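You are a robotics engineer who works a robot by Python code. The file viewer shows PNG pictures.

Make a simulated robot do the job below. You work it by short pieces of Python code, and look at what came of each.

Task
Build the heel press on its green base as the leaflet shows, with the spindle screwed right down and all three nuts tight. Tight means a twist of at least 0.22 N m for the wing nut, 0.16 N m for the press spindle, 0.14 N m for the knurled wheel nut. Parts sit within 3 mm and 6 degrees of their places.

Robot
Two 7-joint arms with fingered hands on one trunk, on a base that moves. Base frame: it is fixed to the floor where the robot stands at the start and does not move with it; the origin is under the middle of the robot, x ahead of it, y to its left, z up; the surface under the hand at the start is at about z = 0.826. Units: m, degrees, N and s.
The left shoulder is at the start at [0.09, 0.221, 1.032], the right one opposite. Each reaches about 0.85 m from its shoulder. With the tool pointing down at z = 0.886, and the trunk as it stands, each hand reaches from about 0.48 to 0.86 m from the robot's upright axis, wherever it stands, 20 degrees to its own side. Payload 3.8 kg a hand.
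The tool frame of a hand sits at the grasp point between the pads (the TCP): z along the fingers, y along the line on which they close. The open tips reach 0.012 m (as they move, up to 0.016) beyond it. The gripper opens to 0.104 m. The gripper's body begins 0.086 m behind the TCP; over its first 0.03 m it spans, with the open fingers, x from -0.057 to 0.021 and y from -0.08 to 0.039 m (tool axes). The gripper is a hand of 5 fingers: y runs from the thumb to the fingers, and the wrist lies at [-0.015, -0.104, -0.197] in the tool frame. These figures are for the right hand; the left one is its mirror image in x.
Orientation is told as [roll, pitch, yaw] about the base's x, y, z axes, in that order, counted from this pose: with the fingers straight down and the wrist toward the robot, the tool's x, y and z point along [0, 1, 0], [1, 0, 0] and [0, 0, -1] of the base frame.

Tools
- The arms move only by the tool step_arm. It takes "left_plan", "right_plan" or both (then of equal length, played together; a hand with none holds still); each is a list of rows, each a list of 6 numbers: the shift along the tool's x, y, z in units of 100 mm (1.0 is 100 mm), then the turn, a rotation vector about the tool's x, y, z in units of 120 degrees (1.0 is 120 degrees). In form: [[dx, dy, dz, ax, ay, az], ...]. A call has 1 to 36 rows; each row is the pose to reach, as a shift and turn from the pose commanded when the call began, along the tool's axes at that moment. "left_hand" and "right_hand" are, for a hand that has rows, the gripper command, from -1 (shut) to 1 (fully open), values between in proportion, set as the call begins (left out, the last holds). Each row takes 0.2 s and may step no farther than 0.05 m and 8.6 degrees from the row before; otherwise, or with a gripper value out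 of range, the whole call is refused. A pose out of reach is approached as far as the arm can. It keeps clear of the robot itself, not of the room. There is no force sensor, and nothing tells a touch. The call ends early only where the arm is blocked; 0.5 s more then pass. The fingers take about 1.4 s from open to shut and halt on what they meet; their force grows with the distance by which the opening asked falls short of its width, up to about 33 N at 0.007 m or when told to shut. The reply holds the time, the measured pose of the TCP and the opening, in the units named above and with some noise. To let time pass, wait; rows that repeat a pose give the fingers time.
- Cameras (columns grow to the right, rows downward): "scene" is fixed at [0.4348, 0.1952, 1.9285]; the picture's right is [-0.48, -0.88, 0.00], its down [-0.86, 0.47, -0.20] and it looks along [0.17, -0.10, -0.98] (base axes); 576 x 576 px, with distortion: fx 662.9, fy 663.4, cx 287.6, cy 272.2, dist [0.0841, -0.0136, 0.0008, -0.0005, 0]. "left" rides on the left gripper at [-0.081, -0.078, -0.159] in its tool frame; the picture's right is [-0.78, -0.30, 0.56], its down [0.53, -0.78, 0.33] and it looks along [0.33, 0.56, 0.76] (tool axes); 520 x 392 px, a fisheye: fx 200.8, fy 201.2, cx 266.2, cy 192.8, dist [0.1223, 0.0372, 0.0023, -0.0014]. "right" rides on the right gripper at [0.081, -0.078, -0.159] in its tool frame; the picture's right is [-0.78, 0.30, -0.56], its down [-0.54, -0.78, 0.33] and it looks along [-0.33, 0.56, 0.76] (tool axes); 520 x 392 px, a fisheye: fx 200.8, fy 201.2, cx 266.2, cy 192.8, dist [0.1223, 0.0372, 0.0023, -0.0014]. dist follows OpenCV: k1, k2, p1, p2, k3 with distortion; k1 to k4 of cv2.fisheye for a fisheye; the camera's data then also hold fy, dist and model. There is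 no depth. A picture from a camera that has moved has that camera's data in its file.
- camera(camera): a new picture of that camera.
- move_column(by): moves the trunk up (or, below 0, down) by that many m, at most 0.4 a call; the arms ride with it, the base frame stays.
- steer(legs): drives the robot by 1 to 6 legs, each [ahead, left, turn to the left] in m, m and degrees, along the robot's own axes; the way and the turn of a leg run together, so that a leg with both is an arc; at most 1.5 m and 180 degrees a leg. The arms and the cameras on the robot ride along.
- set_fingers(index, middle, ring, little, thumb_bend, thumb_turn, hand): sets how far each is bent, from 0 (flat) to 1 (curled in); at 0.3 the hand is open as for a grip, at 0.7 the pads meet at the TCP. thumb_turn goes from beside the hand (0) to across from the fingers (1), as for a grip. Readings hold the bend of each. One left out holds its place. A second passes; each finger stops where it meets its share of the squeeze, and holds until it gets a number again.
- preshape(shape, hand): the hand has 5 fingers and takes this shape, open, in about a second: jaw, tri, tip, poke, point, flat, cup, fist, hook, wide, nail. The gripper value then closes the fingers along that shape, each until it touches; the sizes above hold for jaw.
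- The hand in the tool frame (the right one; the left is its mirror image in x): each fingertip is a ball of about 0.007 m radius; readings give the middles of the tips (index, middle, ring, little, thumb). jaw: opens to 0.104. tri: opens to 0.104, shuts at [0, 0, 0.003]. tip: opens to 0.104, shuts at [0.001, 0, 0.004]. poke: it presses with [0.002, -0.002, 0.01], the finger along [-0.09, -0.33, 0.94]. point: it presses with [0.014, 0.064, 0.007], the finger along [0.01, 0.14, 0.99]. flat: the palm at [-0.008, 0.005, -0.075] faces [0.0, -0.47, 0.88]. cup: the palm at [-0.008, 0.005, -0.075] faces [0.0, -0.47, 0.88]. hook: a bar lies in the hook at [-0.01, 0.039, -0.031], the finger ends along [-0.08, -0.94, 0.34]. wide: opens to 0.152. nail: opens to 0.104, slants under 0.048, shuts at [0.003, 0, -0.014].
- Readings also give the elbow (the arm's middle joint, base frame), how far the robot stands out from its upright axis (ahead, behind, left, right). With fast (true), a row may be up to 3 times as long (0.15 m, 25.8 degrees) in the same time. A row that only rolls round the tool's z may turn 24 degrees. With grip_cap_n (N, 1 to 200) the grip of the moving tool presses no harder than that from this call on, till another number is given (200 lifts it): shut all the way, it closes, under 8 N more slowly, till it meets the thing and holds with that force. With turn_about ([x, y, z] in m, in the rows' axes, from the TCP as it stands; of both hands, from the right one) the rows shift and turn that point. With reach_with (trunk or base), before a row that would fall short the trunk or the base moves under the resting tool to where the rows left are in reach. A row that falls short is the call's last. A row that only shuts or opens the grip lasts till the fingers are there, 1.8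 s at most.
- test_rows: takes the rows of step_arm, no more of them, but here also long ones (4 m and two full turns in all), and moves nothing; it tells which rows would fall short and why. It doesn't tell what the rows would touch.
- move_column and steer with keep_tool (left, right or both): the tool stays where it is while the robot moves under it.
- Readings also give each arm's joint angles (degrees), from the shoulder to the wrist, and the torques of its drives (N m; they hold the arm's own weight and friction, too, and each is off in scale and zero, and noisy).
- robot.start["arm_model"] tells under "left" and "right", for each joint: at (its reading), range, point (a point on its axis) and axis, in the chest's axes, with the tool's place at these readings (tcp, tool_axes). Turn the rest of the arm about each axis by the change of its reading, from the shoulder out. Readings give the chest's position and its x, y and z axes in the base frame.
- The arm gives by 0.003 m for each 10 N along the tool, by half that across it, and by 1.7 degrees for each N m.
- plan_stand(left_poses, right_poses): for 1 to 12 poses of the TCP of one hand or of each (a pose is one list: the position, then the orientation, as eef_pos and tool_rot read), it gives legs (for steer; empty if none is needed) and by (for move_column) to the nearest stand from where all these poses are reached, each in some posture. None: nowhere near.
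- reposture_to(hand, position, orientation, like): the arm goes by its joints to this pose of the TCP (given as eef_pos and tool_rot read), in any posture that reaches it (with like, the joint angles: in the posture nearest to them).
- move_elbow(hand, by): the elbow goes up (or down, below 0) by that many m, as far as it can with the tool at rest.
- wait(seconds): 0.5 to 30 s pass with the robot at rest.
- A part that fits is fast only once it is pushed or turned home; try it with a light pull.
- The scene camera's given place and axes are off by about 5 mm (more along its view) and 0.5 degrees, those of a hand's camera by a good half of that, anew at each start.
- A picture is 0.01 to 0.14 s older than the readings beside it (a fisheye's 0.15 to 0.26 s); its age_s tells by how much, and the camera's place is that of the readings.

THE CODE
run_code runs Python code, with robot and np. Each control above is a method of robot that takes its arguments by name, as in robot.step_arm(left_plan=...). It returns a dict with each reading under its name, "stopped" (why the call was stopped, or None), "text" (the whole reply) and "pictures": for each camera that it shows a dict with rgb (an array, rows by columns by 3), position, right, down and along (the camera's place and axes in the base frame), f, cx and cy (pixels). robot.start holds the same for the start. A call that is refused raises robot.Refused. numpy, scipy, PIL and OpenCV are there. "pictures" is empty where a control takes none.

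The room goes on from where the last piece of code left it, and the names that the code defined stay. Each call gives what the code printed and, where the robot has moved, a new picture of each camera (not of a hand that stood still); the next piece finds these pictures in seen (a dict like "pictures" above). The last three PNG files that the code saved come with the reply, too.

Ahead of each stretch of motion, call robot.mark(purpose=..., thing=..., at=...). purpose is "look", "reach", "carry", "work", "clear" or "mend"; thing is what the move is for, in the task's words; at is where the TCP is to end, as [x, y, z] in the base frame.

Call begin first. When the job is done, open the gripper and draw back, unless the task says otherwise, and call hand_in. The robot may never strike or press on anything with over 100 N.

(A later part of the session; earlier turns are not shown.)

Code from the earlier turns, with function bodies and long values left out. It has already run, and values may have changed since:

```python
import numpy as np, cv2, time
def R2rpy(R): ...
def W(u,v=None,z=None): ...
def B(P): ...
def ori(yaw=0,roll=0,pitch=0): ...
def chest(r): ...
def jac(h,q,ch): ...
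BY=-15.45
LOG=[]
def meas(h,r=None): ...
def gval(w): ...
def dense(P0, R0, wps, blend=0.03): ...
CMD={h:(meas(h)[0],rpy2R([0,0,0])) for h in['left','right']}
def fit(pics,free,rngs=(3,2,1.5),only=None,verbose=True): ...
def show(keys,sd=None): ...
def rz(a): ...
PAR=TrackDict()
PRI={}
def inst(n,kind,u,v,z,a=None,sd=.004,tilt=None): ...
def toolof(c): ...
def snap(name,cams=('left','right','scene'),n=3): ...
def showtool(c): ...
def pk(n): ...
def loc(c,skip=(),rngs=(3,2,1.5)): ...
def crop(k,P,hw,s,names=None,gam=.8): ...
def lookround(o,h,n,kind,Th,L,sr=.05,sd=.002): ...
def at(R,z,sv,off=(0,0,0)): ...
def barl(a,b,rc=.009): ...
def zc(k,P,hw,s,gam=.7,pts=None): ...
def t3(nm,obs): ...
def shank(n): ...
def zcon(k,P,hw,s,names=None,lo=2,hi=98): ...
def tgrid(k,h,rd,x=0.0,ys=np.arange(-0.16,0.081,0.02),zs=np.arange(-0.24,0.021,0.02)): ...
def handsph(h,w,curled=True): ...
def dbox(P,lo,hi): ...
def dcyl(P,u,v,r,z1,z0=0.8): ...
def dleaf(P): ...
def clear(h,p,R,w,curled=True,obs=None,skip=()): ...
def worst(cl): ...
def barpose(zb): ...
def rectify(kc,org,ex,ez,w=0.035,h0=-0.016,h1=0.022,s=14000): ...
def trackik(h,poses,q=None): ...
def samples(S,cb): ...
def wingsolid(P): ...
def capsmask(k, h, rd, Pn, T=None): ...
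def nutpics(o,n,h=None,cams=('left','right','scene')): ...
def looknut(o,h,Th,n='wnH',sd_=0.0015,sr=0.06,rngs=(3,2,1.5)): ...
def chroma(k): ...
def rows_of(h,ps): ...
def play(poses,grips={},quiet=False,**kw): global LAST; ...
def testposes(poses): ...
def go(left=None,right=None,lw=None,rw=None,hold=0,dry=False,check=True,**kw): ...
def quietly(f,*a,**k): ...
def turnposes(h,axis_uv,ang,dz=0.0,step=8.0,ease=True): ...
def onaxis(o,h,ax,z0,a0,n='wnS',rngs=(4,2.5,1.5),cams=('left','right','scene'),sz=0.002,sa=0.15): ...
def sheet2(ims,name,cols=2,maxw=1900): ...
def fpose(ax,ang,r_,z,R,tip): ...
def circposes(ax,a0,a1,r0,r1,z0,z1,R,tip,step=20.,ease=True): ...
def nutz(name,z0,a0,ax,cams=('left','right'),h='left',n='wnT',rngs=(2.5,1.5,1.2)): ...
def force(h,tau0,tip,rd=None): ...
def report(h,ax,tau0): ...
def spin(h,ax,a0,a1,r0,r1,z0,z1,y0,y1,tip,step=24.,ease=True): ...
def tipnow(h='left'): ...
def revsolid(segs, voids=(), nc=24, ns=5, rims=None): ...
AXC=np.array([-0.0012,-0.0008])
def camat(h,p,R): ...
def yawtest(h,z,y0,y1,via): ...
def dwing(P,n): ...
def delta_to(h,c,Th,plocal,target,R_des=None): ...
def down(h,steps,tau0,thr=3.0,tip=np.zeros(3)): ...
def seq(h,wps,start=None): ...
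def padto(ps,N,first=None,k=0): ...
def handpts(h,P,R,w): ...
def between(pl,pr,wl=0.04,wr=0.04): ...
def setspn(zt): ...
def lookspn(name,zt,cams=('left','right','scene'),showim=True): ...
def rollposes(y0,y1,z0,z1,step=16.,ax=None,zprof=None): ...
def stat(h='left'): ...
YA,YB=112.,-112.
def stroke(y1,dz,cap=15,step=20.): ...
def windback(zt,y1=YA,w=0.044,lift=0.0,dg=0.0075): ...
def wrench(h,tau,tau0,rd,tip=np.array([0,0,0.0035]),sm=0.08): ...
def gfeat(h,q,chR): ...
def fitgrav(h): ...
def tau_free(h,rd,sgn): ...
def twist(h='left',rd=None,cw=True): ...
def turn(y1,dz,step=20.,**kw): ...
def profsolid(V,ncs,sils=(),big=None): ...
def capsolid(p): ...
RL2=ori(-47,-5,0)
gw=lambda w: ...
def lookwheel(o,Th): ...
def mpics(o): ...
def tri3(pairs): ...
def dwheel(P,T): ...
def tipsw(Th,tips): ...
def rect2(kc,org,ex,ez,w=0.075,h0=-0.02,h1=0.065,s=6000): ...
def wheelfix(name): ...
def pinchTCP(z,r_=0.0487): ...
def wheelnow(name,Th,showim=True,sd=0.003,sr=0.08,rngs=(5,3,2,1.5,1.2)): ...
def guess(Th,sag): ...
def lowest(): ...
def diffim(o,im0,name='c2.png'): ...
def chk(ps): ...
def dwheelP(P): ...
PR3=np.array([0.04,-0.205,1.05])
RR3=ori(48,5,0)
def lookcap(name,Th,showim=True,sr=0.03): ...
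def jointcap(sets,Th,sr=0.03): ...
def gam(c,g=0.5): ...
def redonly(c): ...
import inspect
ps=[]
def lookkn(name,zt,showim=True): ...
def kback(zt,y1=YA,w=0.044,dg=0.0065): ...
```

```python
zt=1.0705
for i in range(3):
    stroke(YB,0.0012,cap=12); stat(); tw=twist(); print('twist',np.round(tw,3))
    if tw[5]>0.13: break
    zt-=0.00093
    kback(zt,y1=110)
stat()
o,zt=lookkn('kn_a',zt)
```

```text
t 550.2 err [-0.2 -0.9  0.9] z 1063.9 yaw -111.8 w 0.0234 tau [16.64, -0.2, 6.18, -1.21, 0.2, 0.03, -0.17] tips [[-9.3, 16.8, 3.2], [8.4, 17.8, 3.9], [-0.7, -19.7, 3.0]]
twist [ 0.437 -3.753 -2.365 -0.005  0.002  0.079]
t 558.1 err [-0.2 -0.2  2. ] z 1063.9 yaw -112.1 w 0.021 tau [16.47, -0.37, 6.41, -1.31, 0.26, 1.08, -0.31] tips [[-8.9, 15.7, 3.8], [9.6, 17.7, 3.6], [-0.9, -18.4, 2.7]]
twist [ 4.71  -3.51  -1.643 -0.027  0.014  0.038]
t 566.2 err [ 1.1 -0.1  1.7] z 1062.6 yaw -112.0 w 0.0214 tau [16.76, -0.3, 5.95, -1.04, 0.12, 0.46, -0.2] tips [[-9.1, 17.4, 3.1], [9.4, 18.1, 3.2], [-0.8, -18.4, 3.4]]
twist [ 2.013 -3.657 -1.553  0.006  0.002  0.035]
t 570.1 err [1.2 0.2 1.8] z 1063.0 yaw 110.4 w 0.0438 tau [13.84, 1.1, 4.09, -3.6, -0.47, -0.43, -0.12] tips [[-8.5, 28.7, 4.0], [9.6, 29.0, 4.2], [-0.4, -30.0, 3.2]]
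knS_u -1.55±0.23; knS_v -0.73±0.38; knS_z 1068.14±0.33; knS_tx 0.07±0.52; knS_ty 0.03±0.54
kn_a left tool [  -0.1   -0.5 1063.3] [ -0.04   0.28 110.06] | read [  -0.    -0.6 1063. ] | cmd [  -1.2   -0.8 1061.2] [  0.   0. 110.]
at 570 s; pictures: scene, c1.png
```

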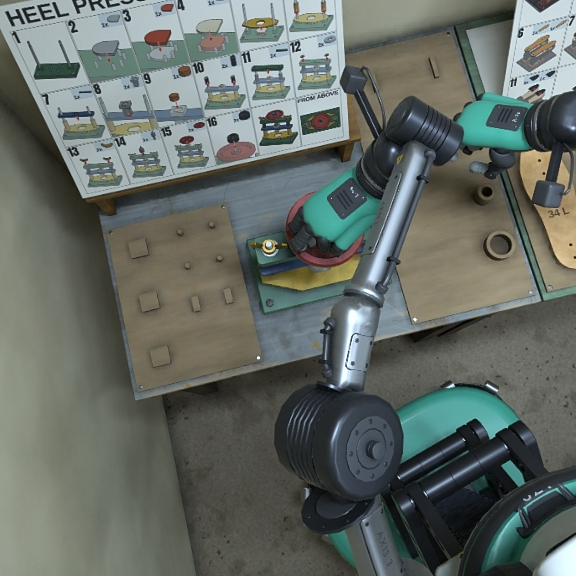

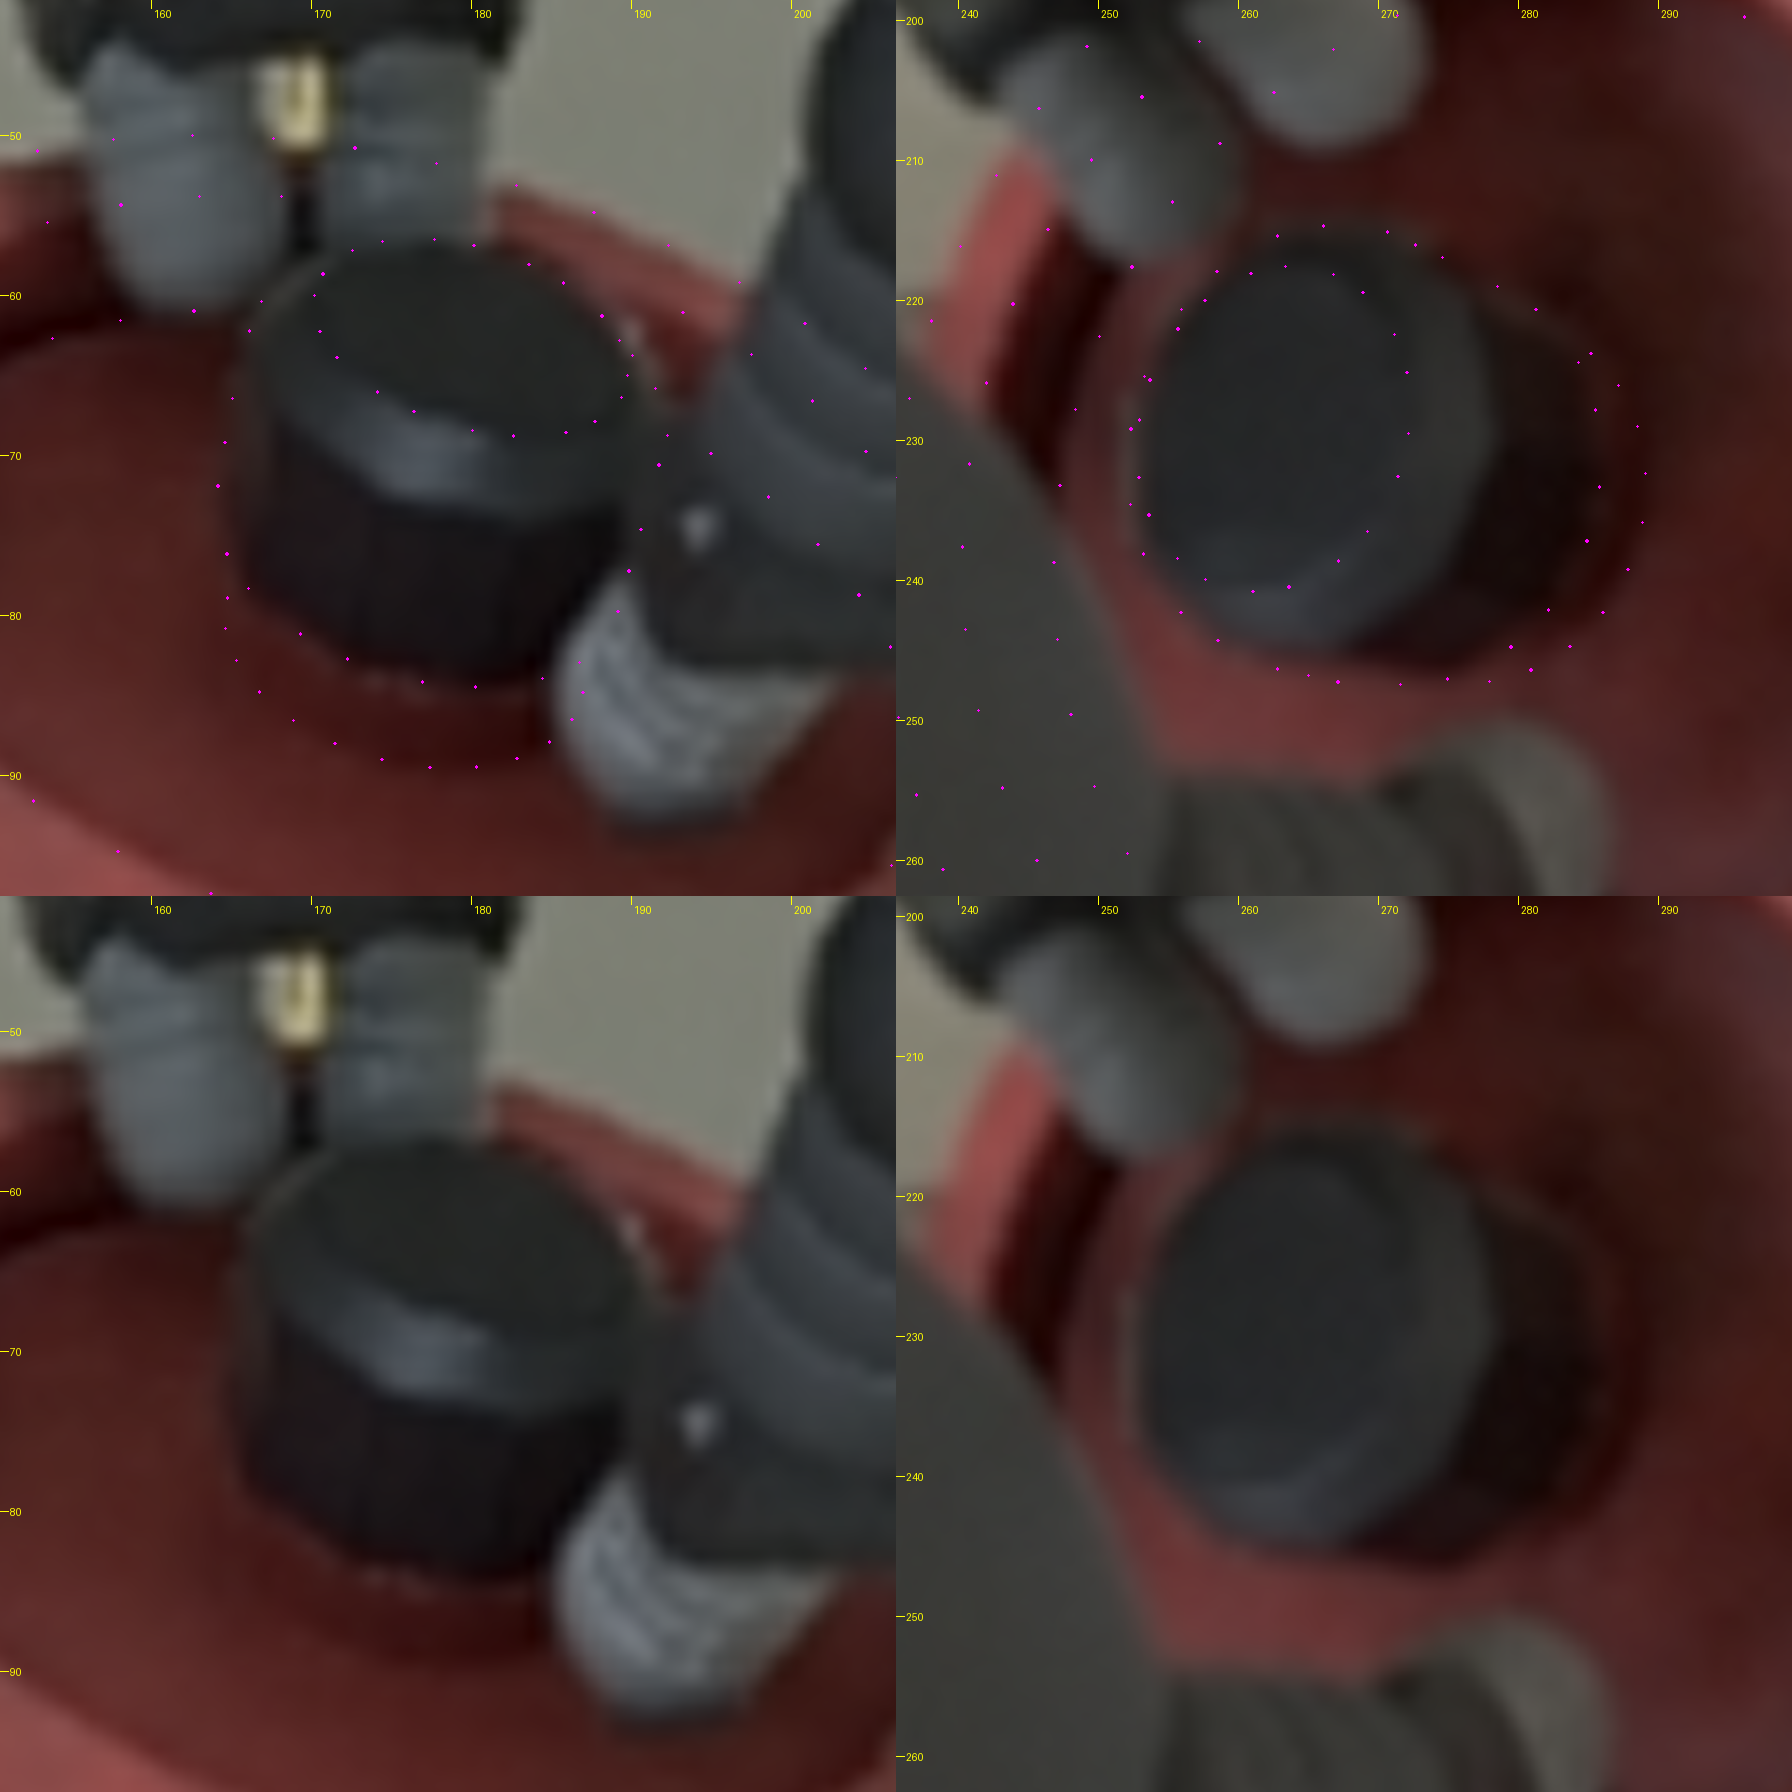

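```python
def base_tw(y): return 0.05*max(0,-y)/112
stroke(YB,0.0008,cap=14); stat(); tw=twist(); print('twist',np.round(tw,3))
seated=tw[5]-base_tw(YB)>0.08
if not seated:
    zt=1.0673; kback(zt,y1=110,dg=0.007)
    for j,y in enumerate((0,-60,-112)):
        if j==0: stroke(y,0.0004,cap=16)
        else: turn(y,0.0002)
        stat(); tw=twist(); print(y,'twist',np.round(tw,3))
        if tw[5]-base_tw(y)>0.08: seated=True; break
print(seated)
o,z_=lookkn('kn_b',1.0666)
```

```text
t 574.0 err [-0.4  0.5  0.5] z 1060.9 yaw -112.0 w 0.0236 tau [17.73, -0.81, 6.67, -1.23, 0.41, 0.76, -0.2] tips [[-8.8, 17.7, 2.8], [8.2, 18.0, 3.6], [-0.6, -18.7, 2.6]]
twist [ 3.384 -3.194 -3.384  0.    -0.     0.   ]
t 580.7 err [0.3 0.7 0.9] z 1060.8 yaw -0.1 w 0.0217 tau [12.46, -1.01, 8.42, -3.84, -0.54, 0.42, 0.0] tips [[-9.3, 16.5, 5.4], [9.1, 17.4, 4.7], [-1.0, -20.4, 3.8]]
0 twist [ 0.297  0.099 -2.129  0.036 -0.012 -0.069]
t 582.0 err [4.5 1.3 0.3] z 1060.0 yaw -59.5 w 0.0207 tau [13.78, -2.1, 9.16, 0.55, 1.38, -0.5, -0.13] tips [[-8.0, 17.8, 4.1], [10.3, 14.9, 3.1], [-4.9, -20.2, 2.9]]
-60 twist [-5.615 -3.744 -3.149 -0.017 -0.023  0.335]
True
knS_u -0.78±0.24; knS_v -0.51±0.31; knS_z 1066.86±0.34; knS_tx 0.07±0.54; knS_ty -0.13±0.54
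kn_b left tool [   1.4    0.1 1060.3] [  0.26  -0.48 -58.82] | read [   3.3    0.5 1060. ] | cmd [  -1.2   -0.8 1059.7] [  0.   0. -60.]
at 582 s; pictures: scene, left, c1.png
```

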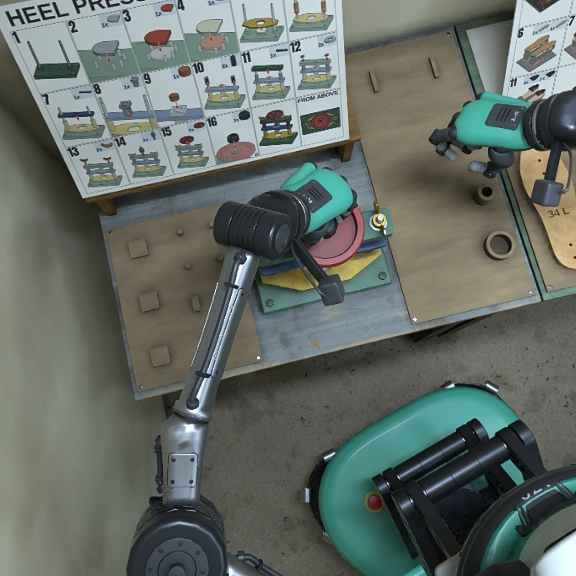

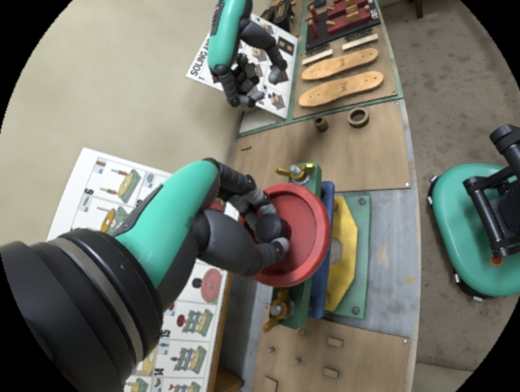

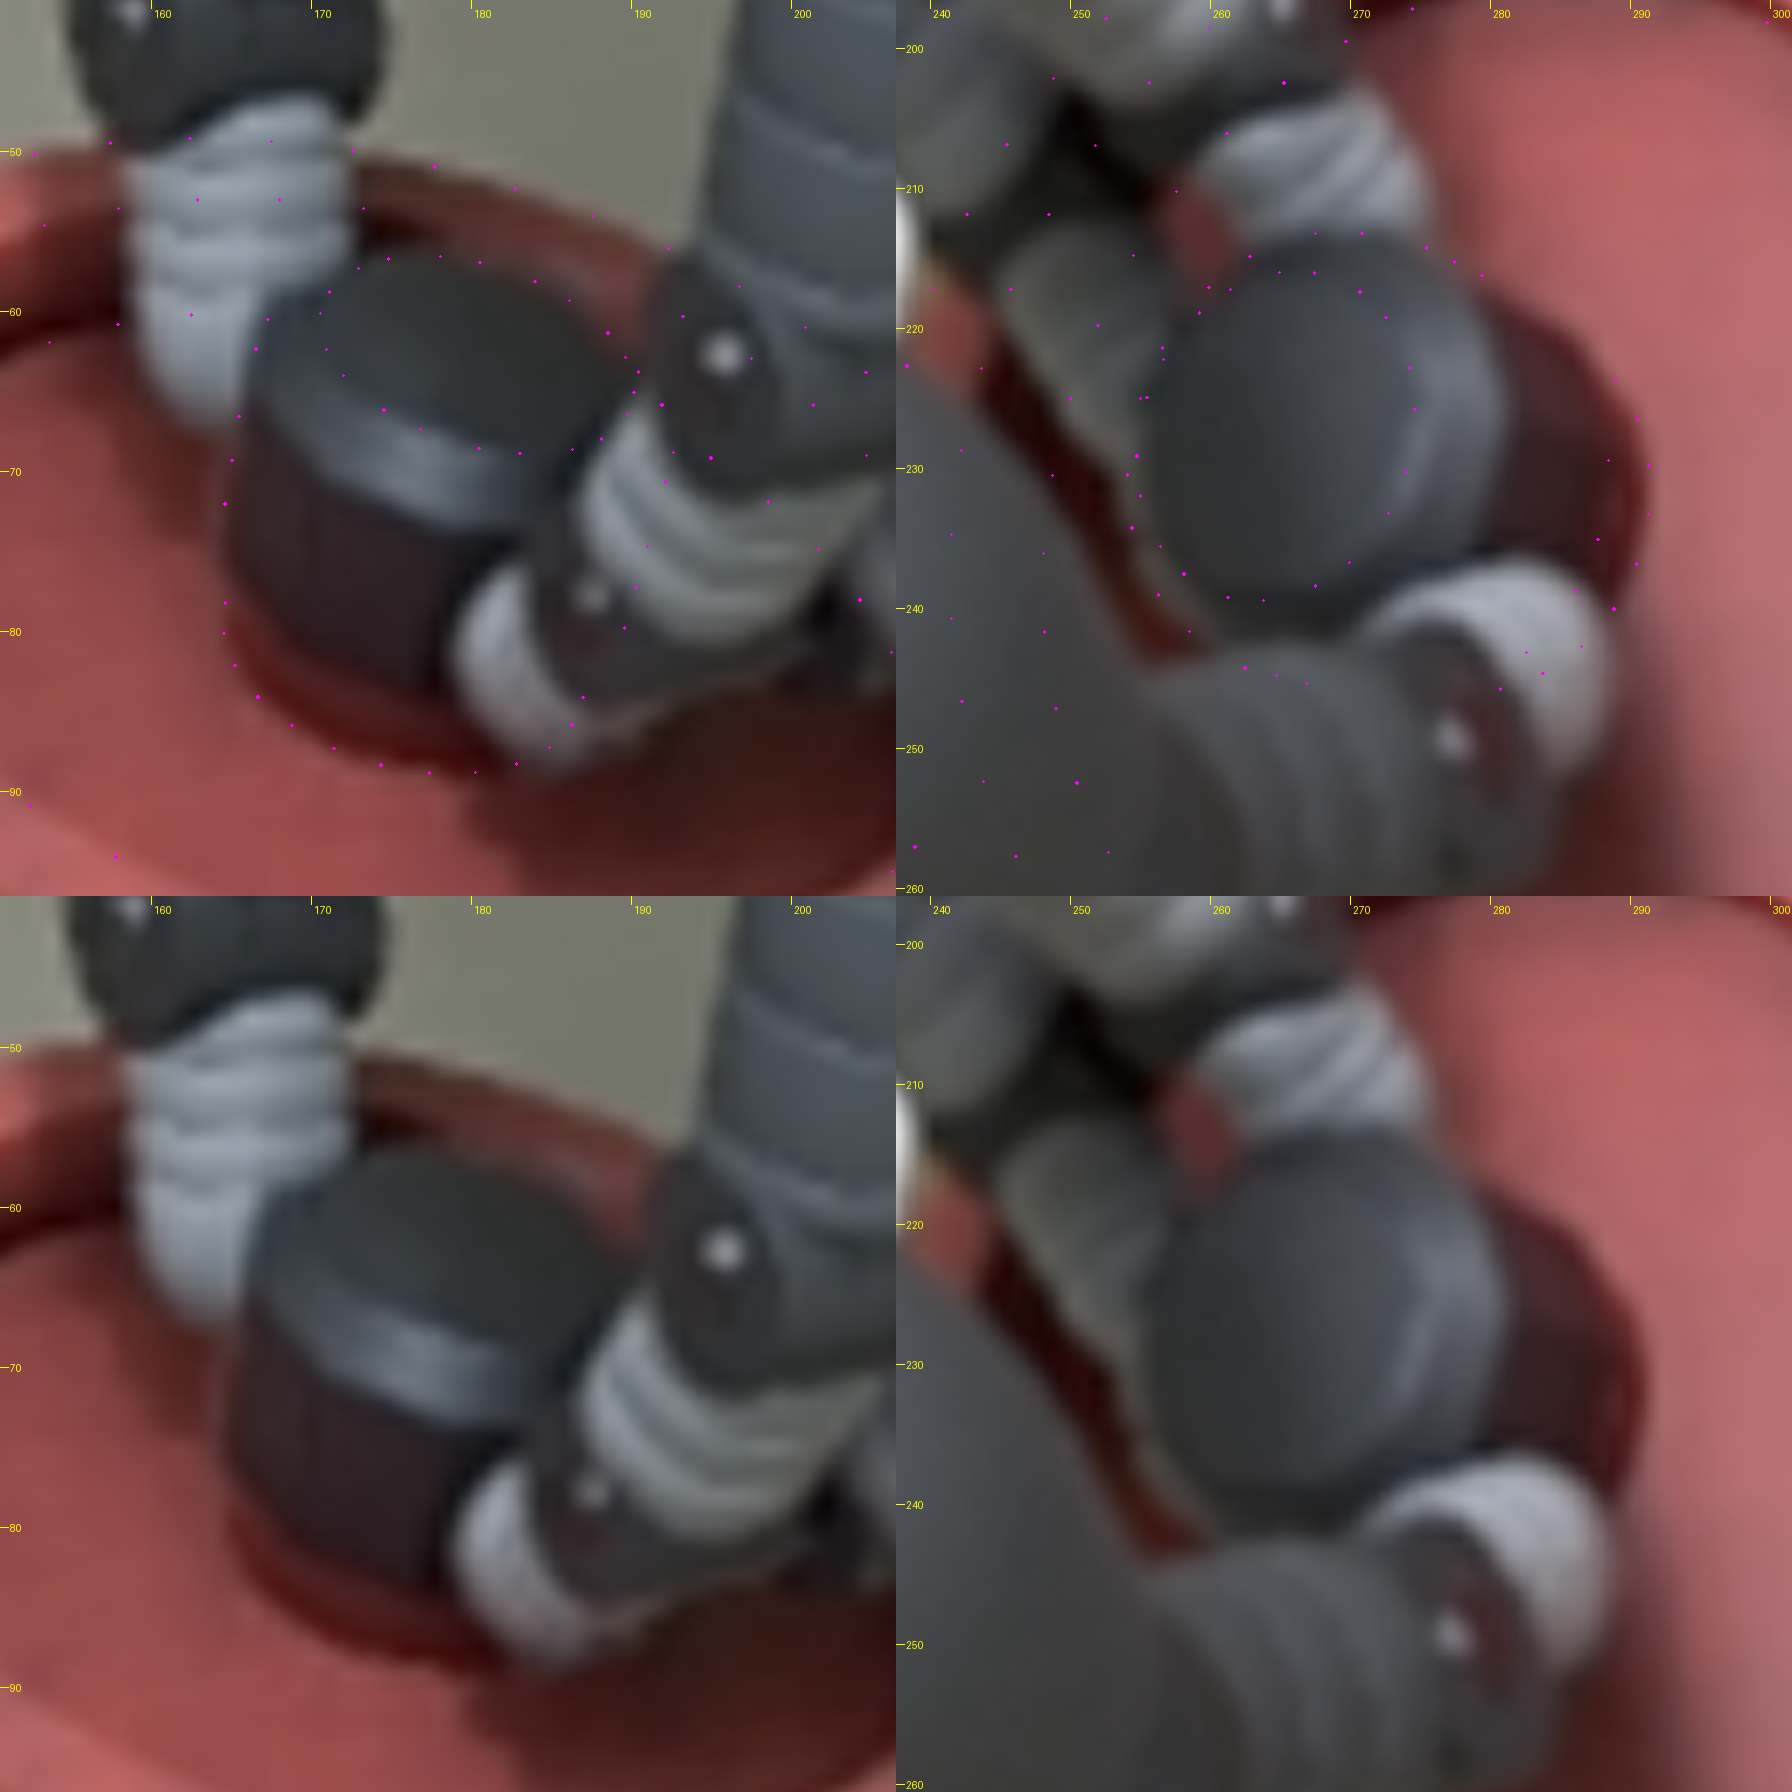

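```python
rds=[robot.camera(camera='scene') for i in range(8)]
tw=np.array([twist('left',r) for r in rds]); print(np.round(tw.mean(0),3),np.round(tw.std(0),3))
print(np.round(np.mean([r['left_joint torques'] for r in rds],0),2), np.round(np.mean([np.array(r['left_fingertips'])[[0,1,4]] for r in rds],0)*1000,1))
# history of on-axis readings
for r in LOG:
    if 'left_joint angles' not in r or r['t']<330: continue
    try:
        P,R=meas('left',r)
    except Exception as e:
        P=np.array(r['left_eef_pos']); R=None
    b=B(P)
    if np.hypot(*(b[:2]-AXC))<0.008 and b[2]<1.09:
        y=(r['left_tool_rot'][2]-BY+180)%360-180
        t=twist('left',r); ft=np.array(r['left_fingertips'])[[0,1,4],0]*1000
        print('t %.0f z %.1f yaw %.0f w %.3f'%(r['t'],b[2]*1000,y,r['left_width']),np.round(t[:3],1),'tw %.3f'%t[5],'tipx',np.round(ft,1),'t5-7',r['left_joint torques'][4:])
```

```text
Traceback (most recent call last):
  File "code261", line 2, in <module>
    tw=np.array([twist('left',r) for r in rds]); print(np.round(tw.mean(0),3),np.round(tw.std(0),3))
                 ~~~~~^^^^^^^^^^
  File "code210", line 24, in twist
    J,P,R=jac(h,rd[h+'_joint angles'],chest(rd)); dq=np.linalg.pinv(J)@np.r_[0,0,0,0,0,-1. if cw else 1.]
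                ~~^^^^^^^^^^^^^^^^^^^
KeyError: 'left_joint angles'
at 582 s; pictures: none, as the robot has not moved
```

```python
print(list(rds[0].keys()))
for r in LOG:
    if 'left_joint angles' not in r or r['t']<330: continue
    P=np.array(r['left_eef_pos'])
    b=B(P)
    if np.hypot(*(b[:2]-AXC))<0.008 and b[2]<1.09:
        y=(r['left_tool_rot'][2]-BY+180)%360-180
        t=twist('left',r); ft=np.array(r['left_fingertips'])[[0,1,4],0]*1000
        print('t %.0f z %.1f yaw %.0f w %.3f'%(r['t'],b[2]*1000,y,r['left_width']),np.round(t[:3],1),'tw %.3f'%t[5],'tipx',np.round(ft,1),'t5-7',r['left_joint torques'][4:])
```

```text
['stopped', 'text', 'taken', 'pictures']
t 402 z 1059.2 yaw 115 w 0.045 [-0.2 -0.   0.4] tw 0.009 tipx [-8.9  9.6 -1.1] t5-7 [-0.47, -0.47, -0.07]
t 403 z 1043.8 yaw 115 w 0.045 [-0.3  0.1  0.8] tw -0.043 tipx [-8.9  9.6 -1.1] t5-7 [-0.43, -0.48, -0.03]
t 405 z 1043.3 yaw 115 w 0.025 [-0.1  1.  -1. ] tw 0.022 tipx [-9.4  9.1 -0.4] t5-7 [-0.62, -0.78, -0.06]
t 409 z 1039.4 yaw -110 w 0.024 [-1.5  1.3  0. ] tw 0.078 tipx [-9.4  8.5 -2. ] t5-7 [1.01, -0.23, -0.06]
t 413 z 1040.2 yaw 112 w 0.043 [-0.3 -0.  -0.8] tw 0.016 tipx [-9.3  9.1 -0.1] t5-7 [-0.48, -0.52, -0.07]
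t 417 z 1037.6 yaw -112 w 0.024 [ 0.   1.4 -0. ] tw 0.054 tipx [-8.6  9.  -0.1] t5-7 [0.92, 0.07, -0.09]
t 420 z 1038.1 yaw 112 w 0.045 [-0.1  0.1 -0.1] tw 0.049 tipx [-9.9  7.3  1.3] t5-7 [-0.48, -0.58, -0.11]
t 425 z 1036.4 yaw -112 w 0.025 [ 1.1 -0.2  0.1] tw 0.049 tipx [-9.6  9.   0.3] t5-7 [0.7, 0.29, -0.15]
t 428 z 1036.6 yaw 112 w 0.045 [ 0.5 -0.6 -0.4] tw 0.021 tipx [-8.5  8.6  0.7] t5-7 [-0.37, -0.6, -0.11]
t 432 z 1033.9 yaw -112 w 0.025 [ 1.2 -0.5 -0. ] tw 0.059 tipx [-10.3   8.5  -0.7] t5-7 [0.66, 0.29, -0.17]
t 436 z 1034.5 yaw 112 w 0.045 [-0.2 -0.   0.4] tw 0.038 tipx [-8.7  7.5 -0.6] t5-7 [-0.53, -0.47, -0.08]
t 440 z 1030.9 yaw -112 w 0.024 [ 2.5 -0.8 -0.3] tw 0.078 tipx [-9.1  9.5 -1. ] t5-7 [0.59, 0.56, -0.23]
t 444 z 1033.6 yaw 112 w 0.045 [-0.  -0.1 -0.5] tw 0.048 tipx [-8.9  9.2 -0.1] t5-7 [-0.52, -0.52, -0.09]
t 447 z 1030.9 yaw -0 w 0.024 [1.5 2.  0.2] tw -0.018 tipx [-9.5  9.9 -0.5] t5-7 [-0.81, 0.15, -0.1]
t 449 z 1030.5 yaw -111 w 0.024 [ 0.3 -0.   0.6] tw 0.189 tipx [-9.5  9.3 -4.2] t5-7 [0.66, 0.07, -0.24]
t 450 z 1030.1 yaw -57 w 0.041 [ 0.2 -1.3 -1.2] tw 0.021 tipx [-9.2  8.5  0.1] t5-7 [0.35, 0.56, -0.08]
t 452 z 1030.1 yaw -90 w 0.019 [-3.2 -0.3 -0.4] tw 0.314 tipx [-11.   10.9  -7.5] t5-7 [1.0, -0.52, -0.2]
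t 454 z 1031.0 yaw -112 w 0.019 [10.  -3.1 -1.9] tw 0.336 tipx [-9.8 10.5 -7.4] t5-7 [0.3, 2.0, -0.73]
t 454 z 1030.2 yaw -112 w 0.018 [12.1 -2.6 -2. ] tw 0.294 tipx [-8.3 10.5 -6.4] t5-7 [0.43, 2.57, -0.78]
t 456 z 1032.7 yaw -112 w 0.046 [-0.4 -1.  -1. ] tw -0.058 tipx [-8.3  9.7  0. ] t5-7 [0.67, 0.04, -0.02]
t 526 z 1078.2 yaw 110 w 0.021 [-0.2  0.1  0.3] tw -0.020 tipx [-9.2  7.4  1. ] t5-7 [-0.52, -0.45, -0.04]
t 528 z 1070.8 yaw 110 w 0.020 [ 0.2 -0.3 -0.7] tw -0.009 tipx [-9.2  7.4 -0.5] t5-7 [-0.48, -0.58, -0.07]
t 529 z 1068.2 yaw 110 w 0.020 [-0.2 -0.2 -0.6] tw -0.011 tipx [-9.2  7.4 -0.5] t5-7 [-0.51, -0.48, -0.05]
t 529 z 1065.6 yaw 110 w 0.022 [ 0.  -0.5 -0.6] tw -0.050 tipx [-7.6  9.3 -0.9] t5-7 [-0.46, -0.47, -0.02]
t 530 z 1063.8 yaw 110 w 0.021 [-0.7  0.   1.9] tw 0.124 tipx [-9.6  9.1 -0.9] t5-7 [-0.44, -0.26, -0.17]
t 530 z 1063.4 yaw 110 w 0.022 [ 0.3 -0.2  4. ] tw 0.034 tipx [-9.6  9.1 -0.4] t5-7 [-0.08, -0.21, -0.15]
t 534 z 1062.8 yaw -112 w 0.020 [ 0.5 -1.2  1.8] tw 0.049 tipx [-9.   7.9 -0.4] t5-7 [0.34, 0.2, -0.16]
t 537 z 1066.7 yaw 110 w 0.045 [-0.4  0.   0.7] tw 0.031 tipx [-9.2  8.3 -0.8] t5-7 [-0.55, -0.44, -0.08]
t 542 z 1064.5 yaw -112 w 0.023 [-0.4 -1.  -0.1] tw 0.034 tipx [-8.9  8.6  0.4] t5-7 [0.56, -0.04, -0.09]
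t 546 z 1066.5 yaw 110 w 0.043 [0.3 0.5 0.6] tw 0.066 tipx [-7.7  8.4  0.1] t5-7 [-0.46, -0.58, -0.13]
t 550 z 1063.9 yaw -112 w 0.023 [ 0.4 -3.8 -2.4] tw 0.079 tipx [-9.3  8.4 -0.7] t5-7 [0.2, 0.03, -0.17]
t 554 z 1063.4 yaw 110 w 0.043 [-0.1 -0.3 -0.1] tw 0.059 tipx [-8.9  7.7  0.3] t5-7 [-0.54, -0.44, -0.1]
t 558 z 1063.9 yaw -112 w 0.021 [ 4.7 -3.5 -1.6] tw 0.038 tipx [-8.9  9.6 -0.9] t5-7 [0.26, 1.08, -0.31]
t 562 z 1063.9 yaw 110 w 0.045 [ 0.4 -0.4  0. ] tw -0.047 tipx [-8.9  7.8  0.2] t5-7 [-0.4, -0.51, -0.04]
t 566 z 1062.6 yaw -112 w 0.021 [ 2.  -3.7 -1.6] tw 0.035 tipx [-9.1  9.4 -0.8] t5-7 [0.12, 0.46, -0.2]
t 570 z 1063.0 yaw 110 w 0.044 [-0.1 -0.   0.6] tw 0.070 tipx [-8.5  9.6 -0.4] t5-7 [-0.47, -0.43, -0.12]
t 574 z 1060.9 yaw -112 w 0.024 [ 3.4 -3.2 -3.4] tw 0.000 tipx [-8.8  8.2 -0.6] t5-7 [0.41, 0.76, -0.2]
t 578 z 1061.9 yaw 110 w 0.045 [-0.2 -0.  -0.2] tw 0.071 tipx [-8.7  8.2 -0.3] t5-7 [-0.52, -0.42, -0.11]
t 581 z 1060.8 yaw -0 w 0.022 [ 0.3  0.1 -2.1] tw -0.069 tipx [-9.3  9.1 -1. ] t5-7 [-0.54, 0.42, 0.0]
t 582 z 1060.0 yaw -60 w 0.021 [-5.6 -3.7 -3.1] tw 0.335 tipx [-8.  10.3 -4.9] t5-7 [1.38, -0.5, -0.13]
at 582 s; pictures: none, as the robot has not moved
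```

```python
rds=[robot.wait(seconds=0.5) for i in range(3)]
tw=np.array([twist('left',r) for r in rds]); print(np.round(tw,3))
for r in rds: print(r['t'],r['left_joint torques'],np.round(np.array(r['left_fingertips'])[[0,1,4]]*1000,1).tolist(),r['left_tool_rot'])
w_,s_,A_=wrench('left',rds[-1]['left_joint torques'],rds[-1]['left_joint torques'],rds[-1]); print(np.round(s_,3)); print(np.round(A_,3))
J,P,R=jac('left',rds[-1]['left_joint angles'],chest(rds[-1])); dq=np.linalg.pinv(J)@np.r_[0,0,0,0,0,-1.]; print(np.round(dq,2))
print(np.round(tau_free('left',rds[-1],np.tanh(dq/0.1)),2),np.round(tau_free('left',rds[-1],0*dq),2))
LAST=rds[-1]
```

```text
[[-5.971 -4.013 -2.99   0.011 -0.005  0.336]
 [-5.523 -2.992 -1.819  0.004 -0.01   0.369]
 [-5.164 -2.9   -1.763 -0.002 -0.011  0.428]]
582.5 [14.58, -2.78, 8.74, 0.73, 1.31, -0.65, -0.13] [[-8.8, 18.1, 4.5], [10.3, 14.9, 3.1], [-3.5, -19.2, 3.2]] [0.3, -0.5, -74.8]
583.0 [13.99, -3.02, 8.38, 0.77, 1.29, -0.51, -0.17] [[-9.1, 17.8, 5.7], [10.3, 14.9, 3.1], [-2.1, -20.0, 2.9]] [0.3, -0.4, -74.7]
583.6 [13.81, -2.83, 8.46, 0.75, 1.25, -0.46, -0.23] [[-9.1, 17.8, 5.7], [10.3, 14.9, 3.1], [-2.1, -20.0, 2.9]] [0.3, -0.4, -74.7]
[0.624 0.809 0.784 0.078 0.078 0.066]
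[[ 0.089  0.028 -0.5   -0.265  0.964  0.007]
 [ 0.28  -0.404 -0.042 -0.227 -0.056 -0.972]
 [-0.02   0.168 -0.432 -0.905  0.382  0.19 ]
 [-0.364  0.126  0.077  0.217  0.03   0.976]
 [-0.189  0.091 -0.062 -0.465 -0.875  0.13 ]
 [ 0.115  0.177 -0.083 -0.858  0.41  -0.309]
 [-0.037  0.012 -0.009 -0.    -0.602 -0.799]]
[-0.25 -0.24  0.28 -0.55  0.48 -0.54 -1.28]
[13.39 -1.92  8.14 -0.67  0.28  0.66 -0.06] [13.32 -1.97  8.13 -0.75  0.29  0.64 -0.07]
at 584 s; pictures: scene
```

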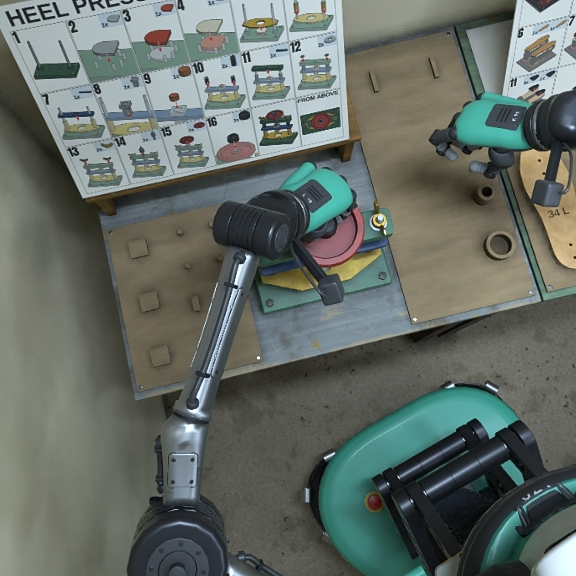

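```python
oA=snap('kn_c',('right','left'))
turn(-76,0.0,step=10.); stat(); print('twist',np.round(twist(),3))
oB=snap('kn_d',('right','left'))
for o_ in (oA,oB):
    for h in o_: quietly(loc,o_[h],skip=('knH','knS'))
sheet2([crop(oA['right'],np.r_[AXC,1.058],28,16,names=[]),crop(oA['left'],np.r_[AXC,1.058],32,14,names=[]),crop(oB['right'],np.r_[AXC,1.058],28,16,names=[]),crop(oB['left'],np.r_[AXC,1.058],32,14,names=[])],'c1.png')
```

```text
t 584.6 err [ 8.  -0.3  0.5] z 1060.2 yaw -75.0 w 0.0188 tau [13.92, -1.48, 7.86, 1.79, 1.96, -2.22, 0.14] tips [[-9.1, 17.9, 5.0], [9.1, 9.5, 1.1], [9.3, -12.8, -0.4]]
twist [-12.077  -5.039  -2.731  -0.025  -0.015   0.271]
at 585 s; pictures: scene, left, c1.png
```

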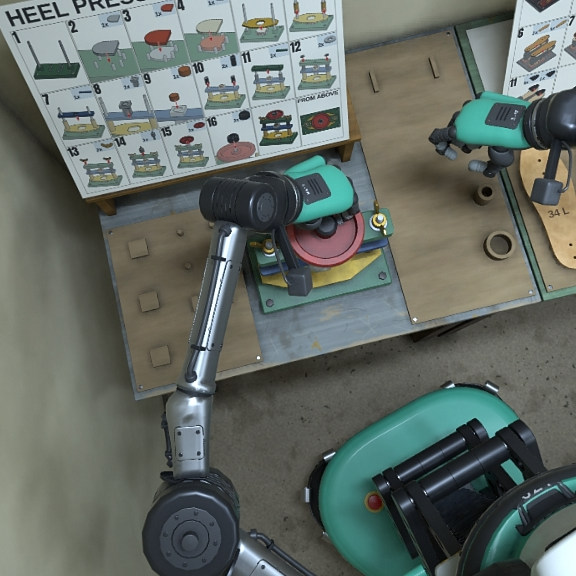

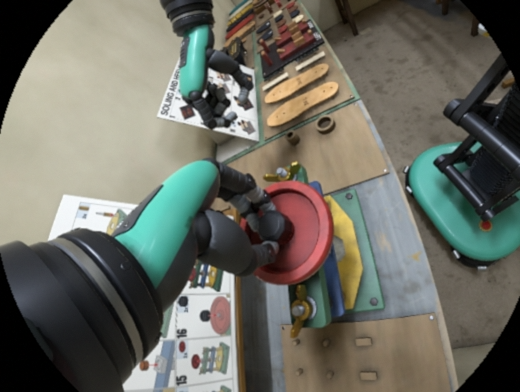

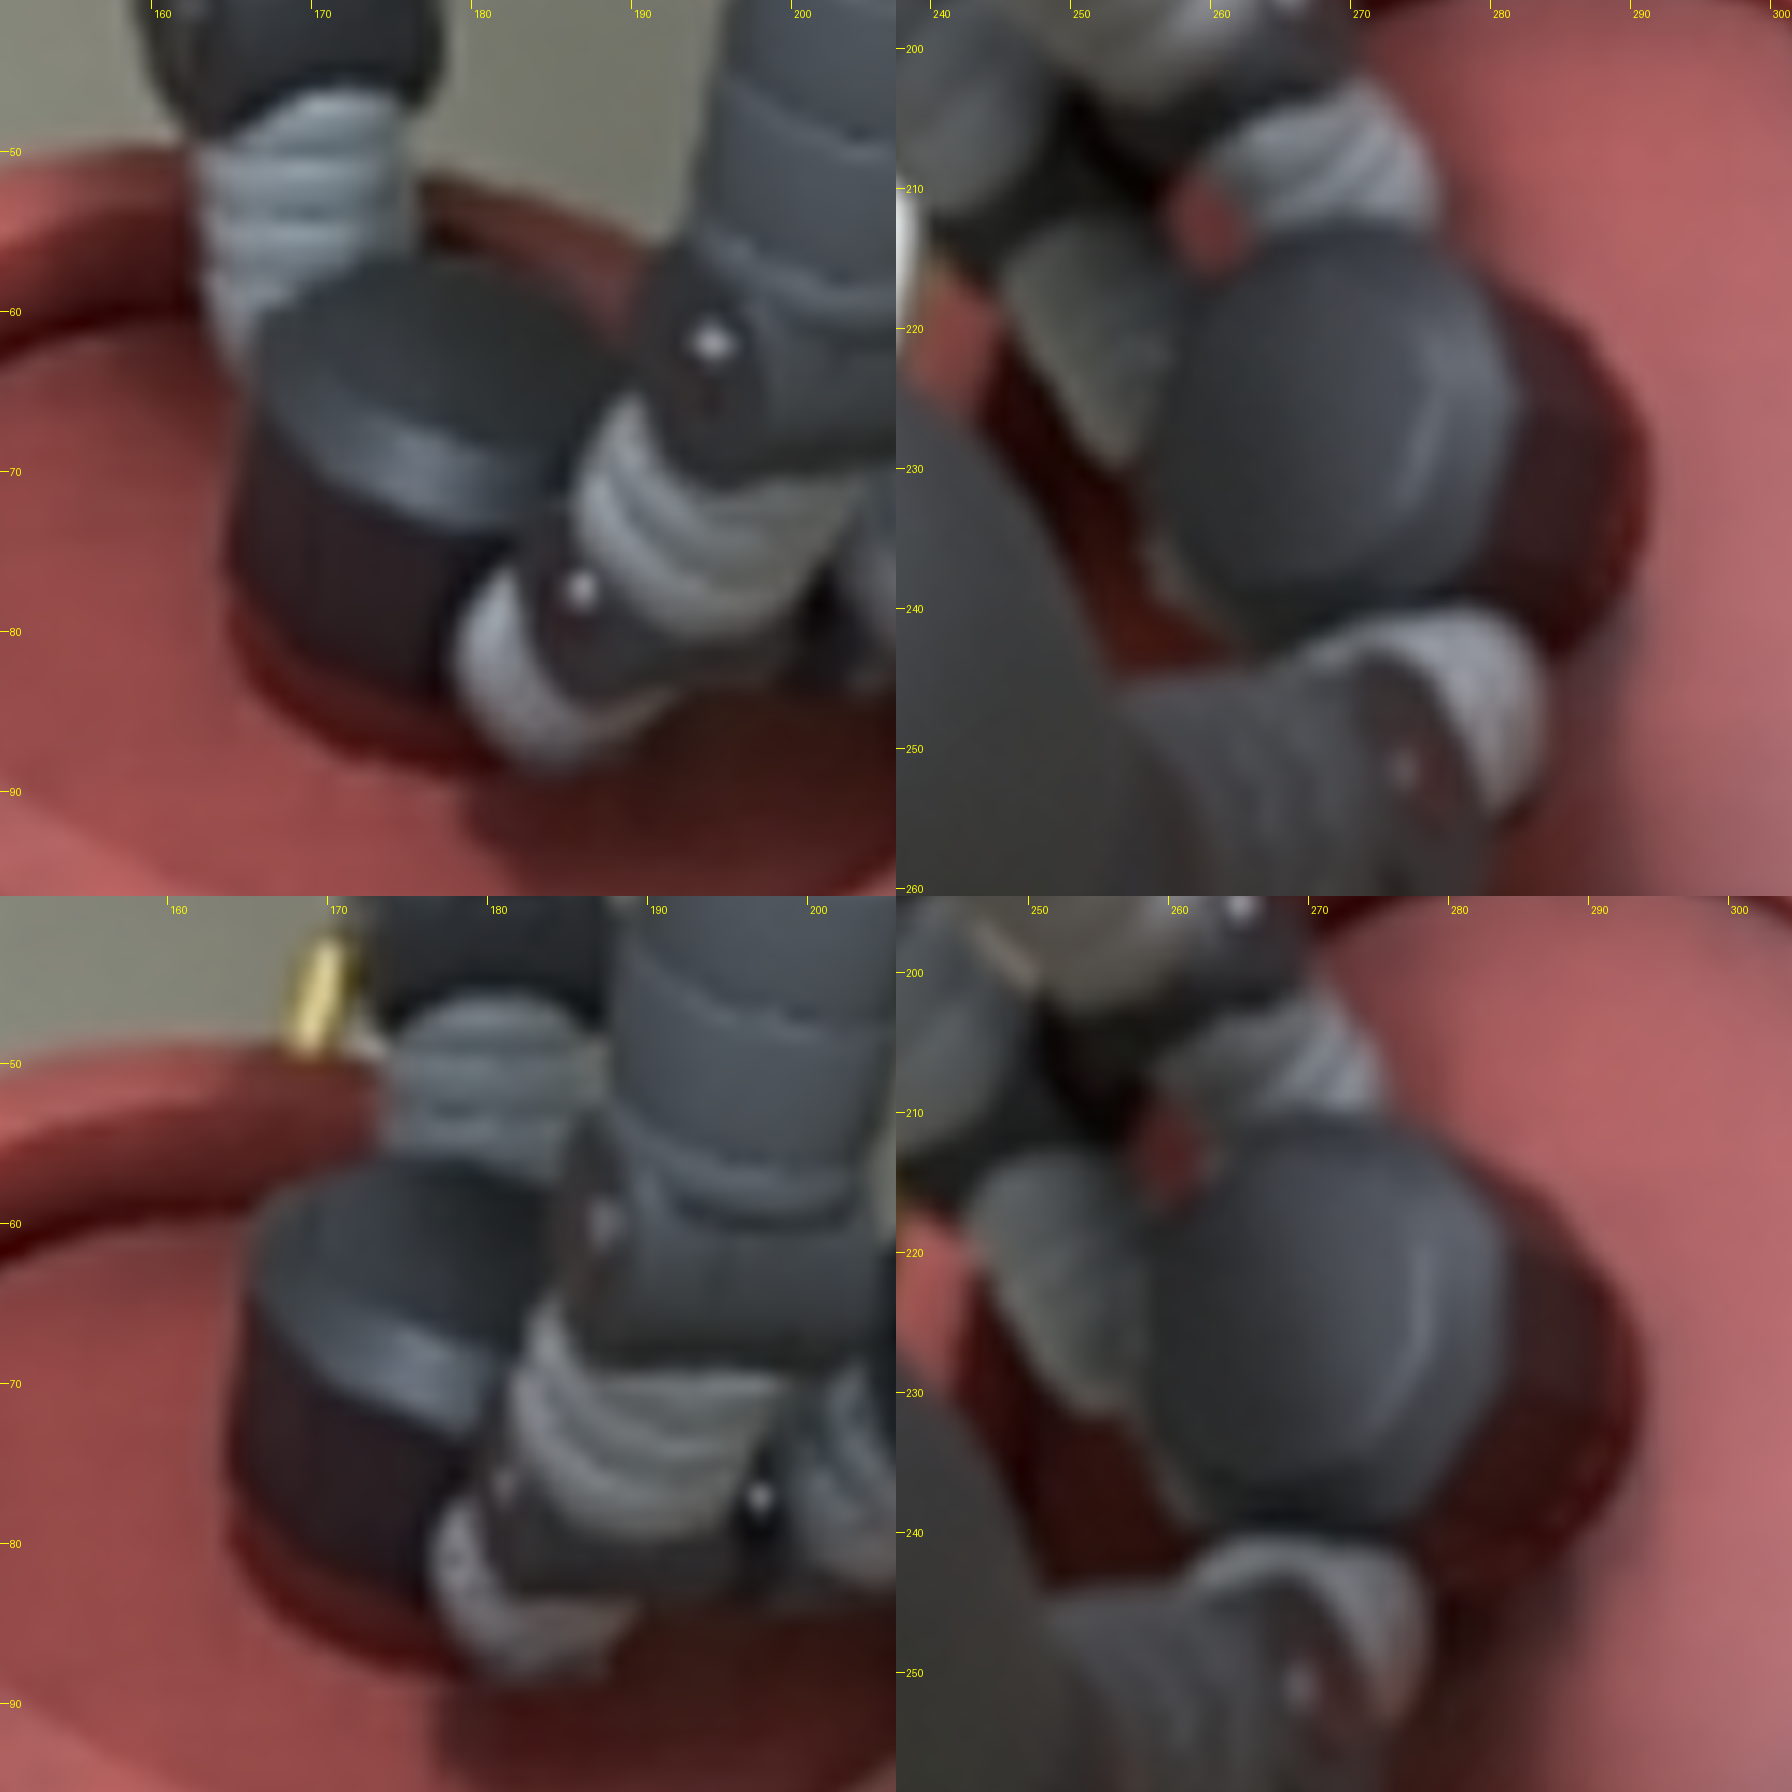

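```python
P,R=CMD['left']
PL3=np.array([0.0,0.20,1.075])
up=[(P+[0,0,0.0005],R),(P+[0,0,0.001],R),(P+[0,0,0.002],R),(P+[0,0,0.008],R),(P+[0,0,0.022],R),(P+[0,0,0.042],R)]
print([worst(clear('left',B(p),r_,0.05,skip=('spn',))) for p,r_ in up])
print(worst(clear('right',PR3,RR3,0.104)))
for t in np.linspace(0,1,6):
    p=(1-t)*(B(P)+[0,0,0.05])+t*(PL3+[0,0,0.035*(1-t)]); r_=ori(-76+29*t,-5*t,0); print(np.round(p,3),worst(clear('left',p,r_,0.104)))
print(testposes({'left':[(W(PL3),RL2)]}))
```

```text
[('whl', 3.5, 'fing'), ('whl', 3.9, 'fing'), ('whl', 4.6, 'fing'), ('whl', 9.6, 'fing'), ('whl', 22.8, 'fing'), ('whl', 42.4, 'fing')]
('green', 79.7, 'fing')
[-0.001 -0.001  1.11 ] ('whl', 50.3, 'thumb')
[-0.001  0.039  1.108] ('spn', 42.9, 'fing')
[-0.001  0.08   1.104] ('spn', 41.4, 'fing')
[-0.     0.12   1.097] ('whl', 40.5, 'fing')
[-0.     0.16   1.088] ('wnL', 49.9, 'fing')
[0.    0.2   1.075] ('wnL', 59.7, 'fing')
(True, 'every row is in reach\nleft fingertips at the last pose, as now bent (base frame): [[0.675, 0.206, 1.073], [0.688, 0.222, 1.073], [0.7, 0.245, 1.139], [0.711, 0.251, 1.143], [0.678, 0.242, 1.075]]')
at 585 s; pictures: scene
```

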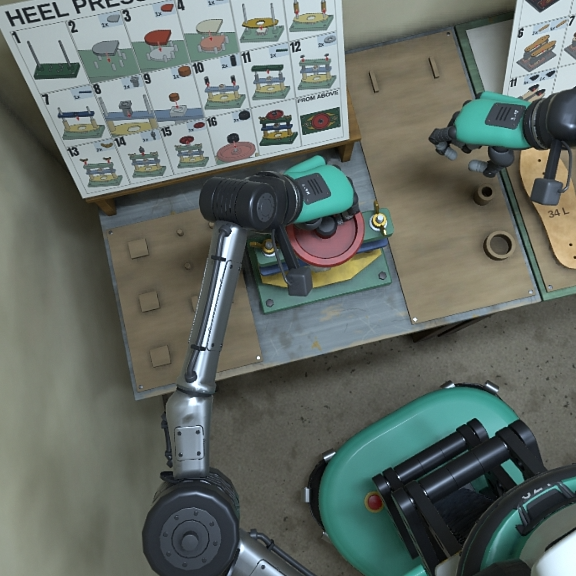

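```python
PL3=np.array([0.0,0.205,1.06])
robot.mark(purpose='clear',thing='knurled wheel nut',at=list(W(PL3)))
play({'left':up},{'left':gval(0.05)},quiet=True); stat()
wl=[(np.array([-0.001,0.03,1.112]),ori(-72,-1,0)),(np.array([0.0,0.13,1.10]),ori(-58,-3,0)),(PL3,RL2)]
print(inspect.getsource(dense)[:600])
```

```text
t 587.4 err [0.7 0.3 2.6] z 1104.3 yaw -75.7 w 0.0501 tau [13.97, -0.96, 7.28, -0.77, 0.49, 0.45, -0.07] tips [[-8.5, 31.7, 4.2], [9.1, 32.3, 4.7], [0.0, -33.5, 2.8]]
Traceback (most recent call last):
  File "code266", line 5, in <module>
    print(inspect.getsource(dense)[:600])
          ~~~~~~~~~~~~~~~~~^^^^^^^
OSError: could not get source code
at 587 s; pictures: scene, right, left
```

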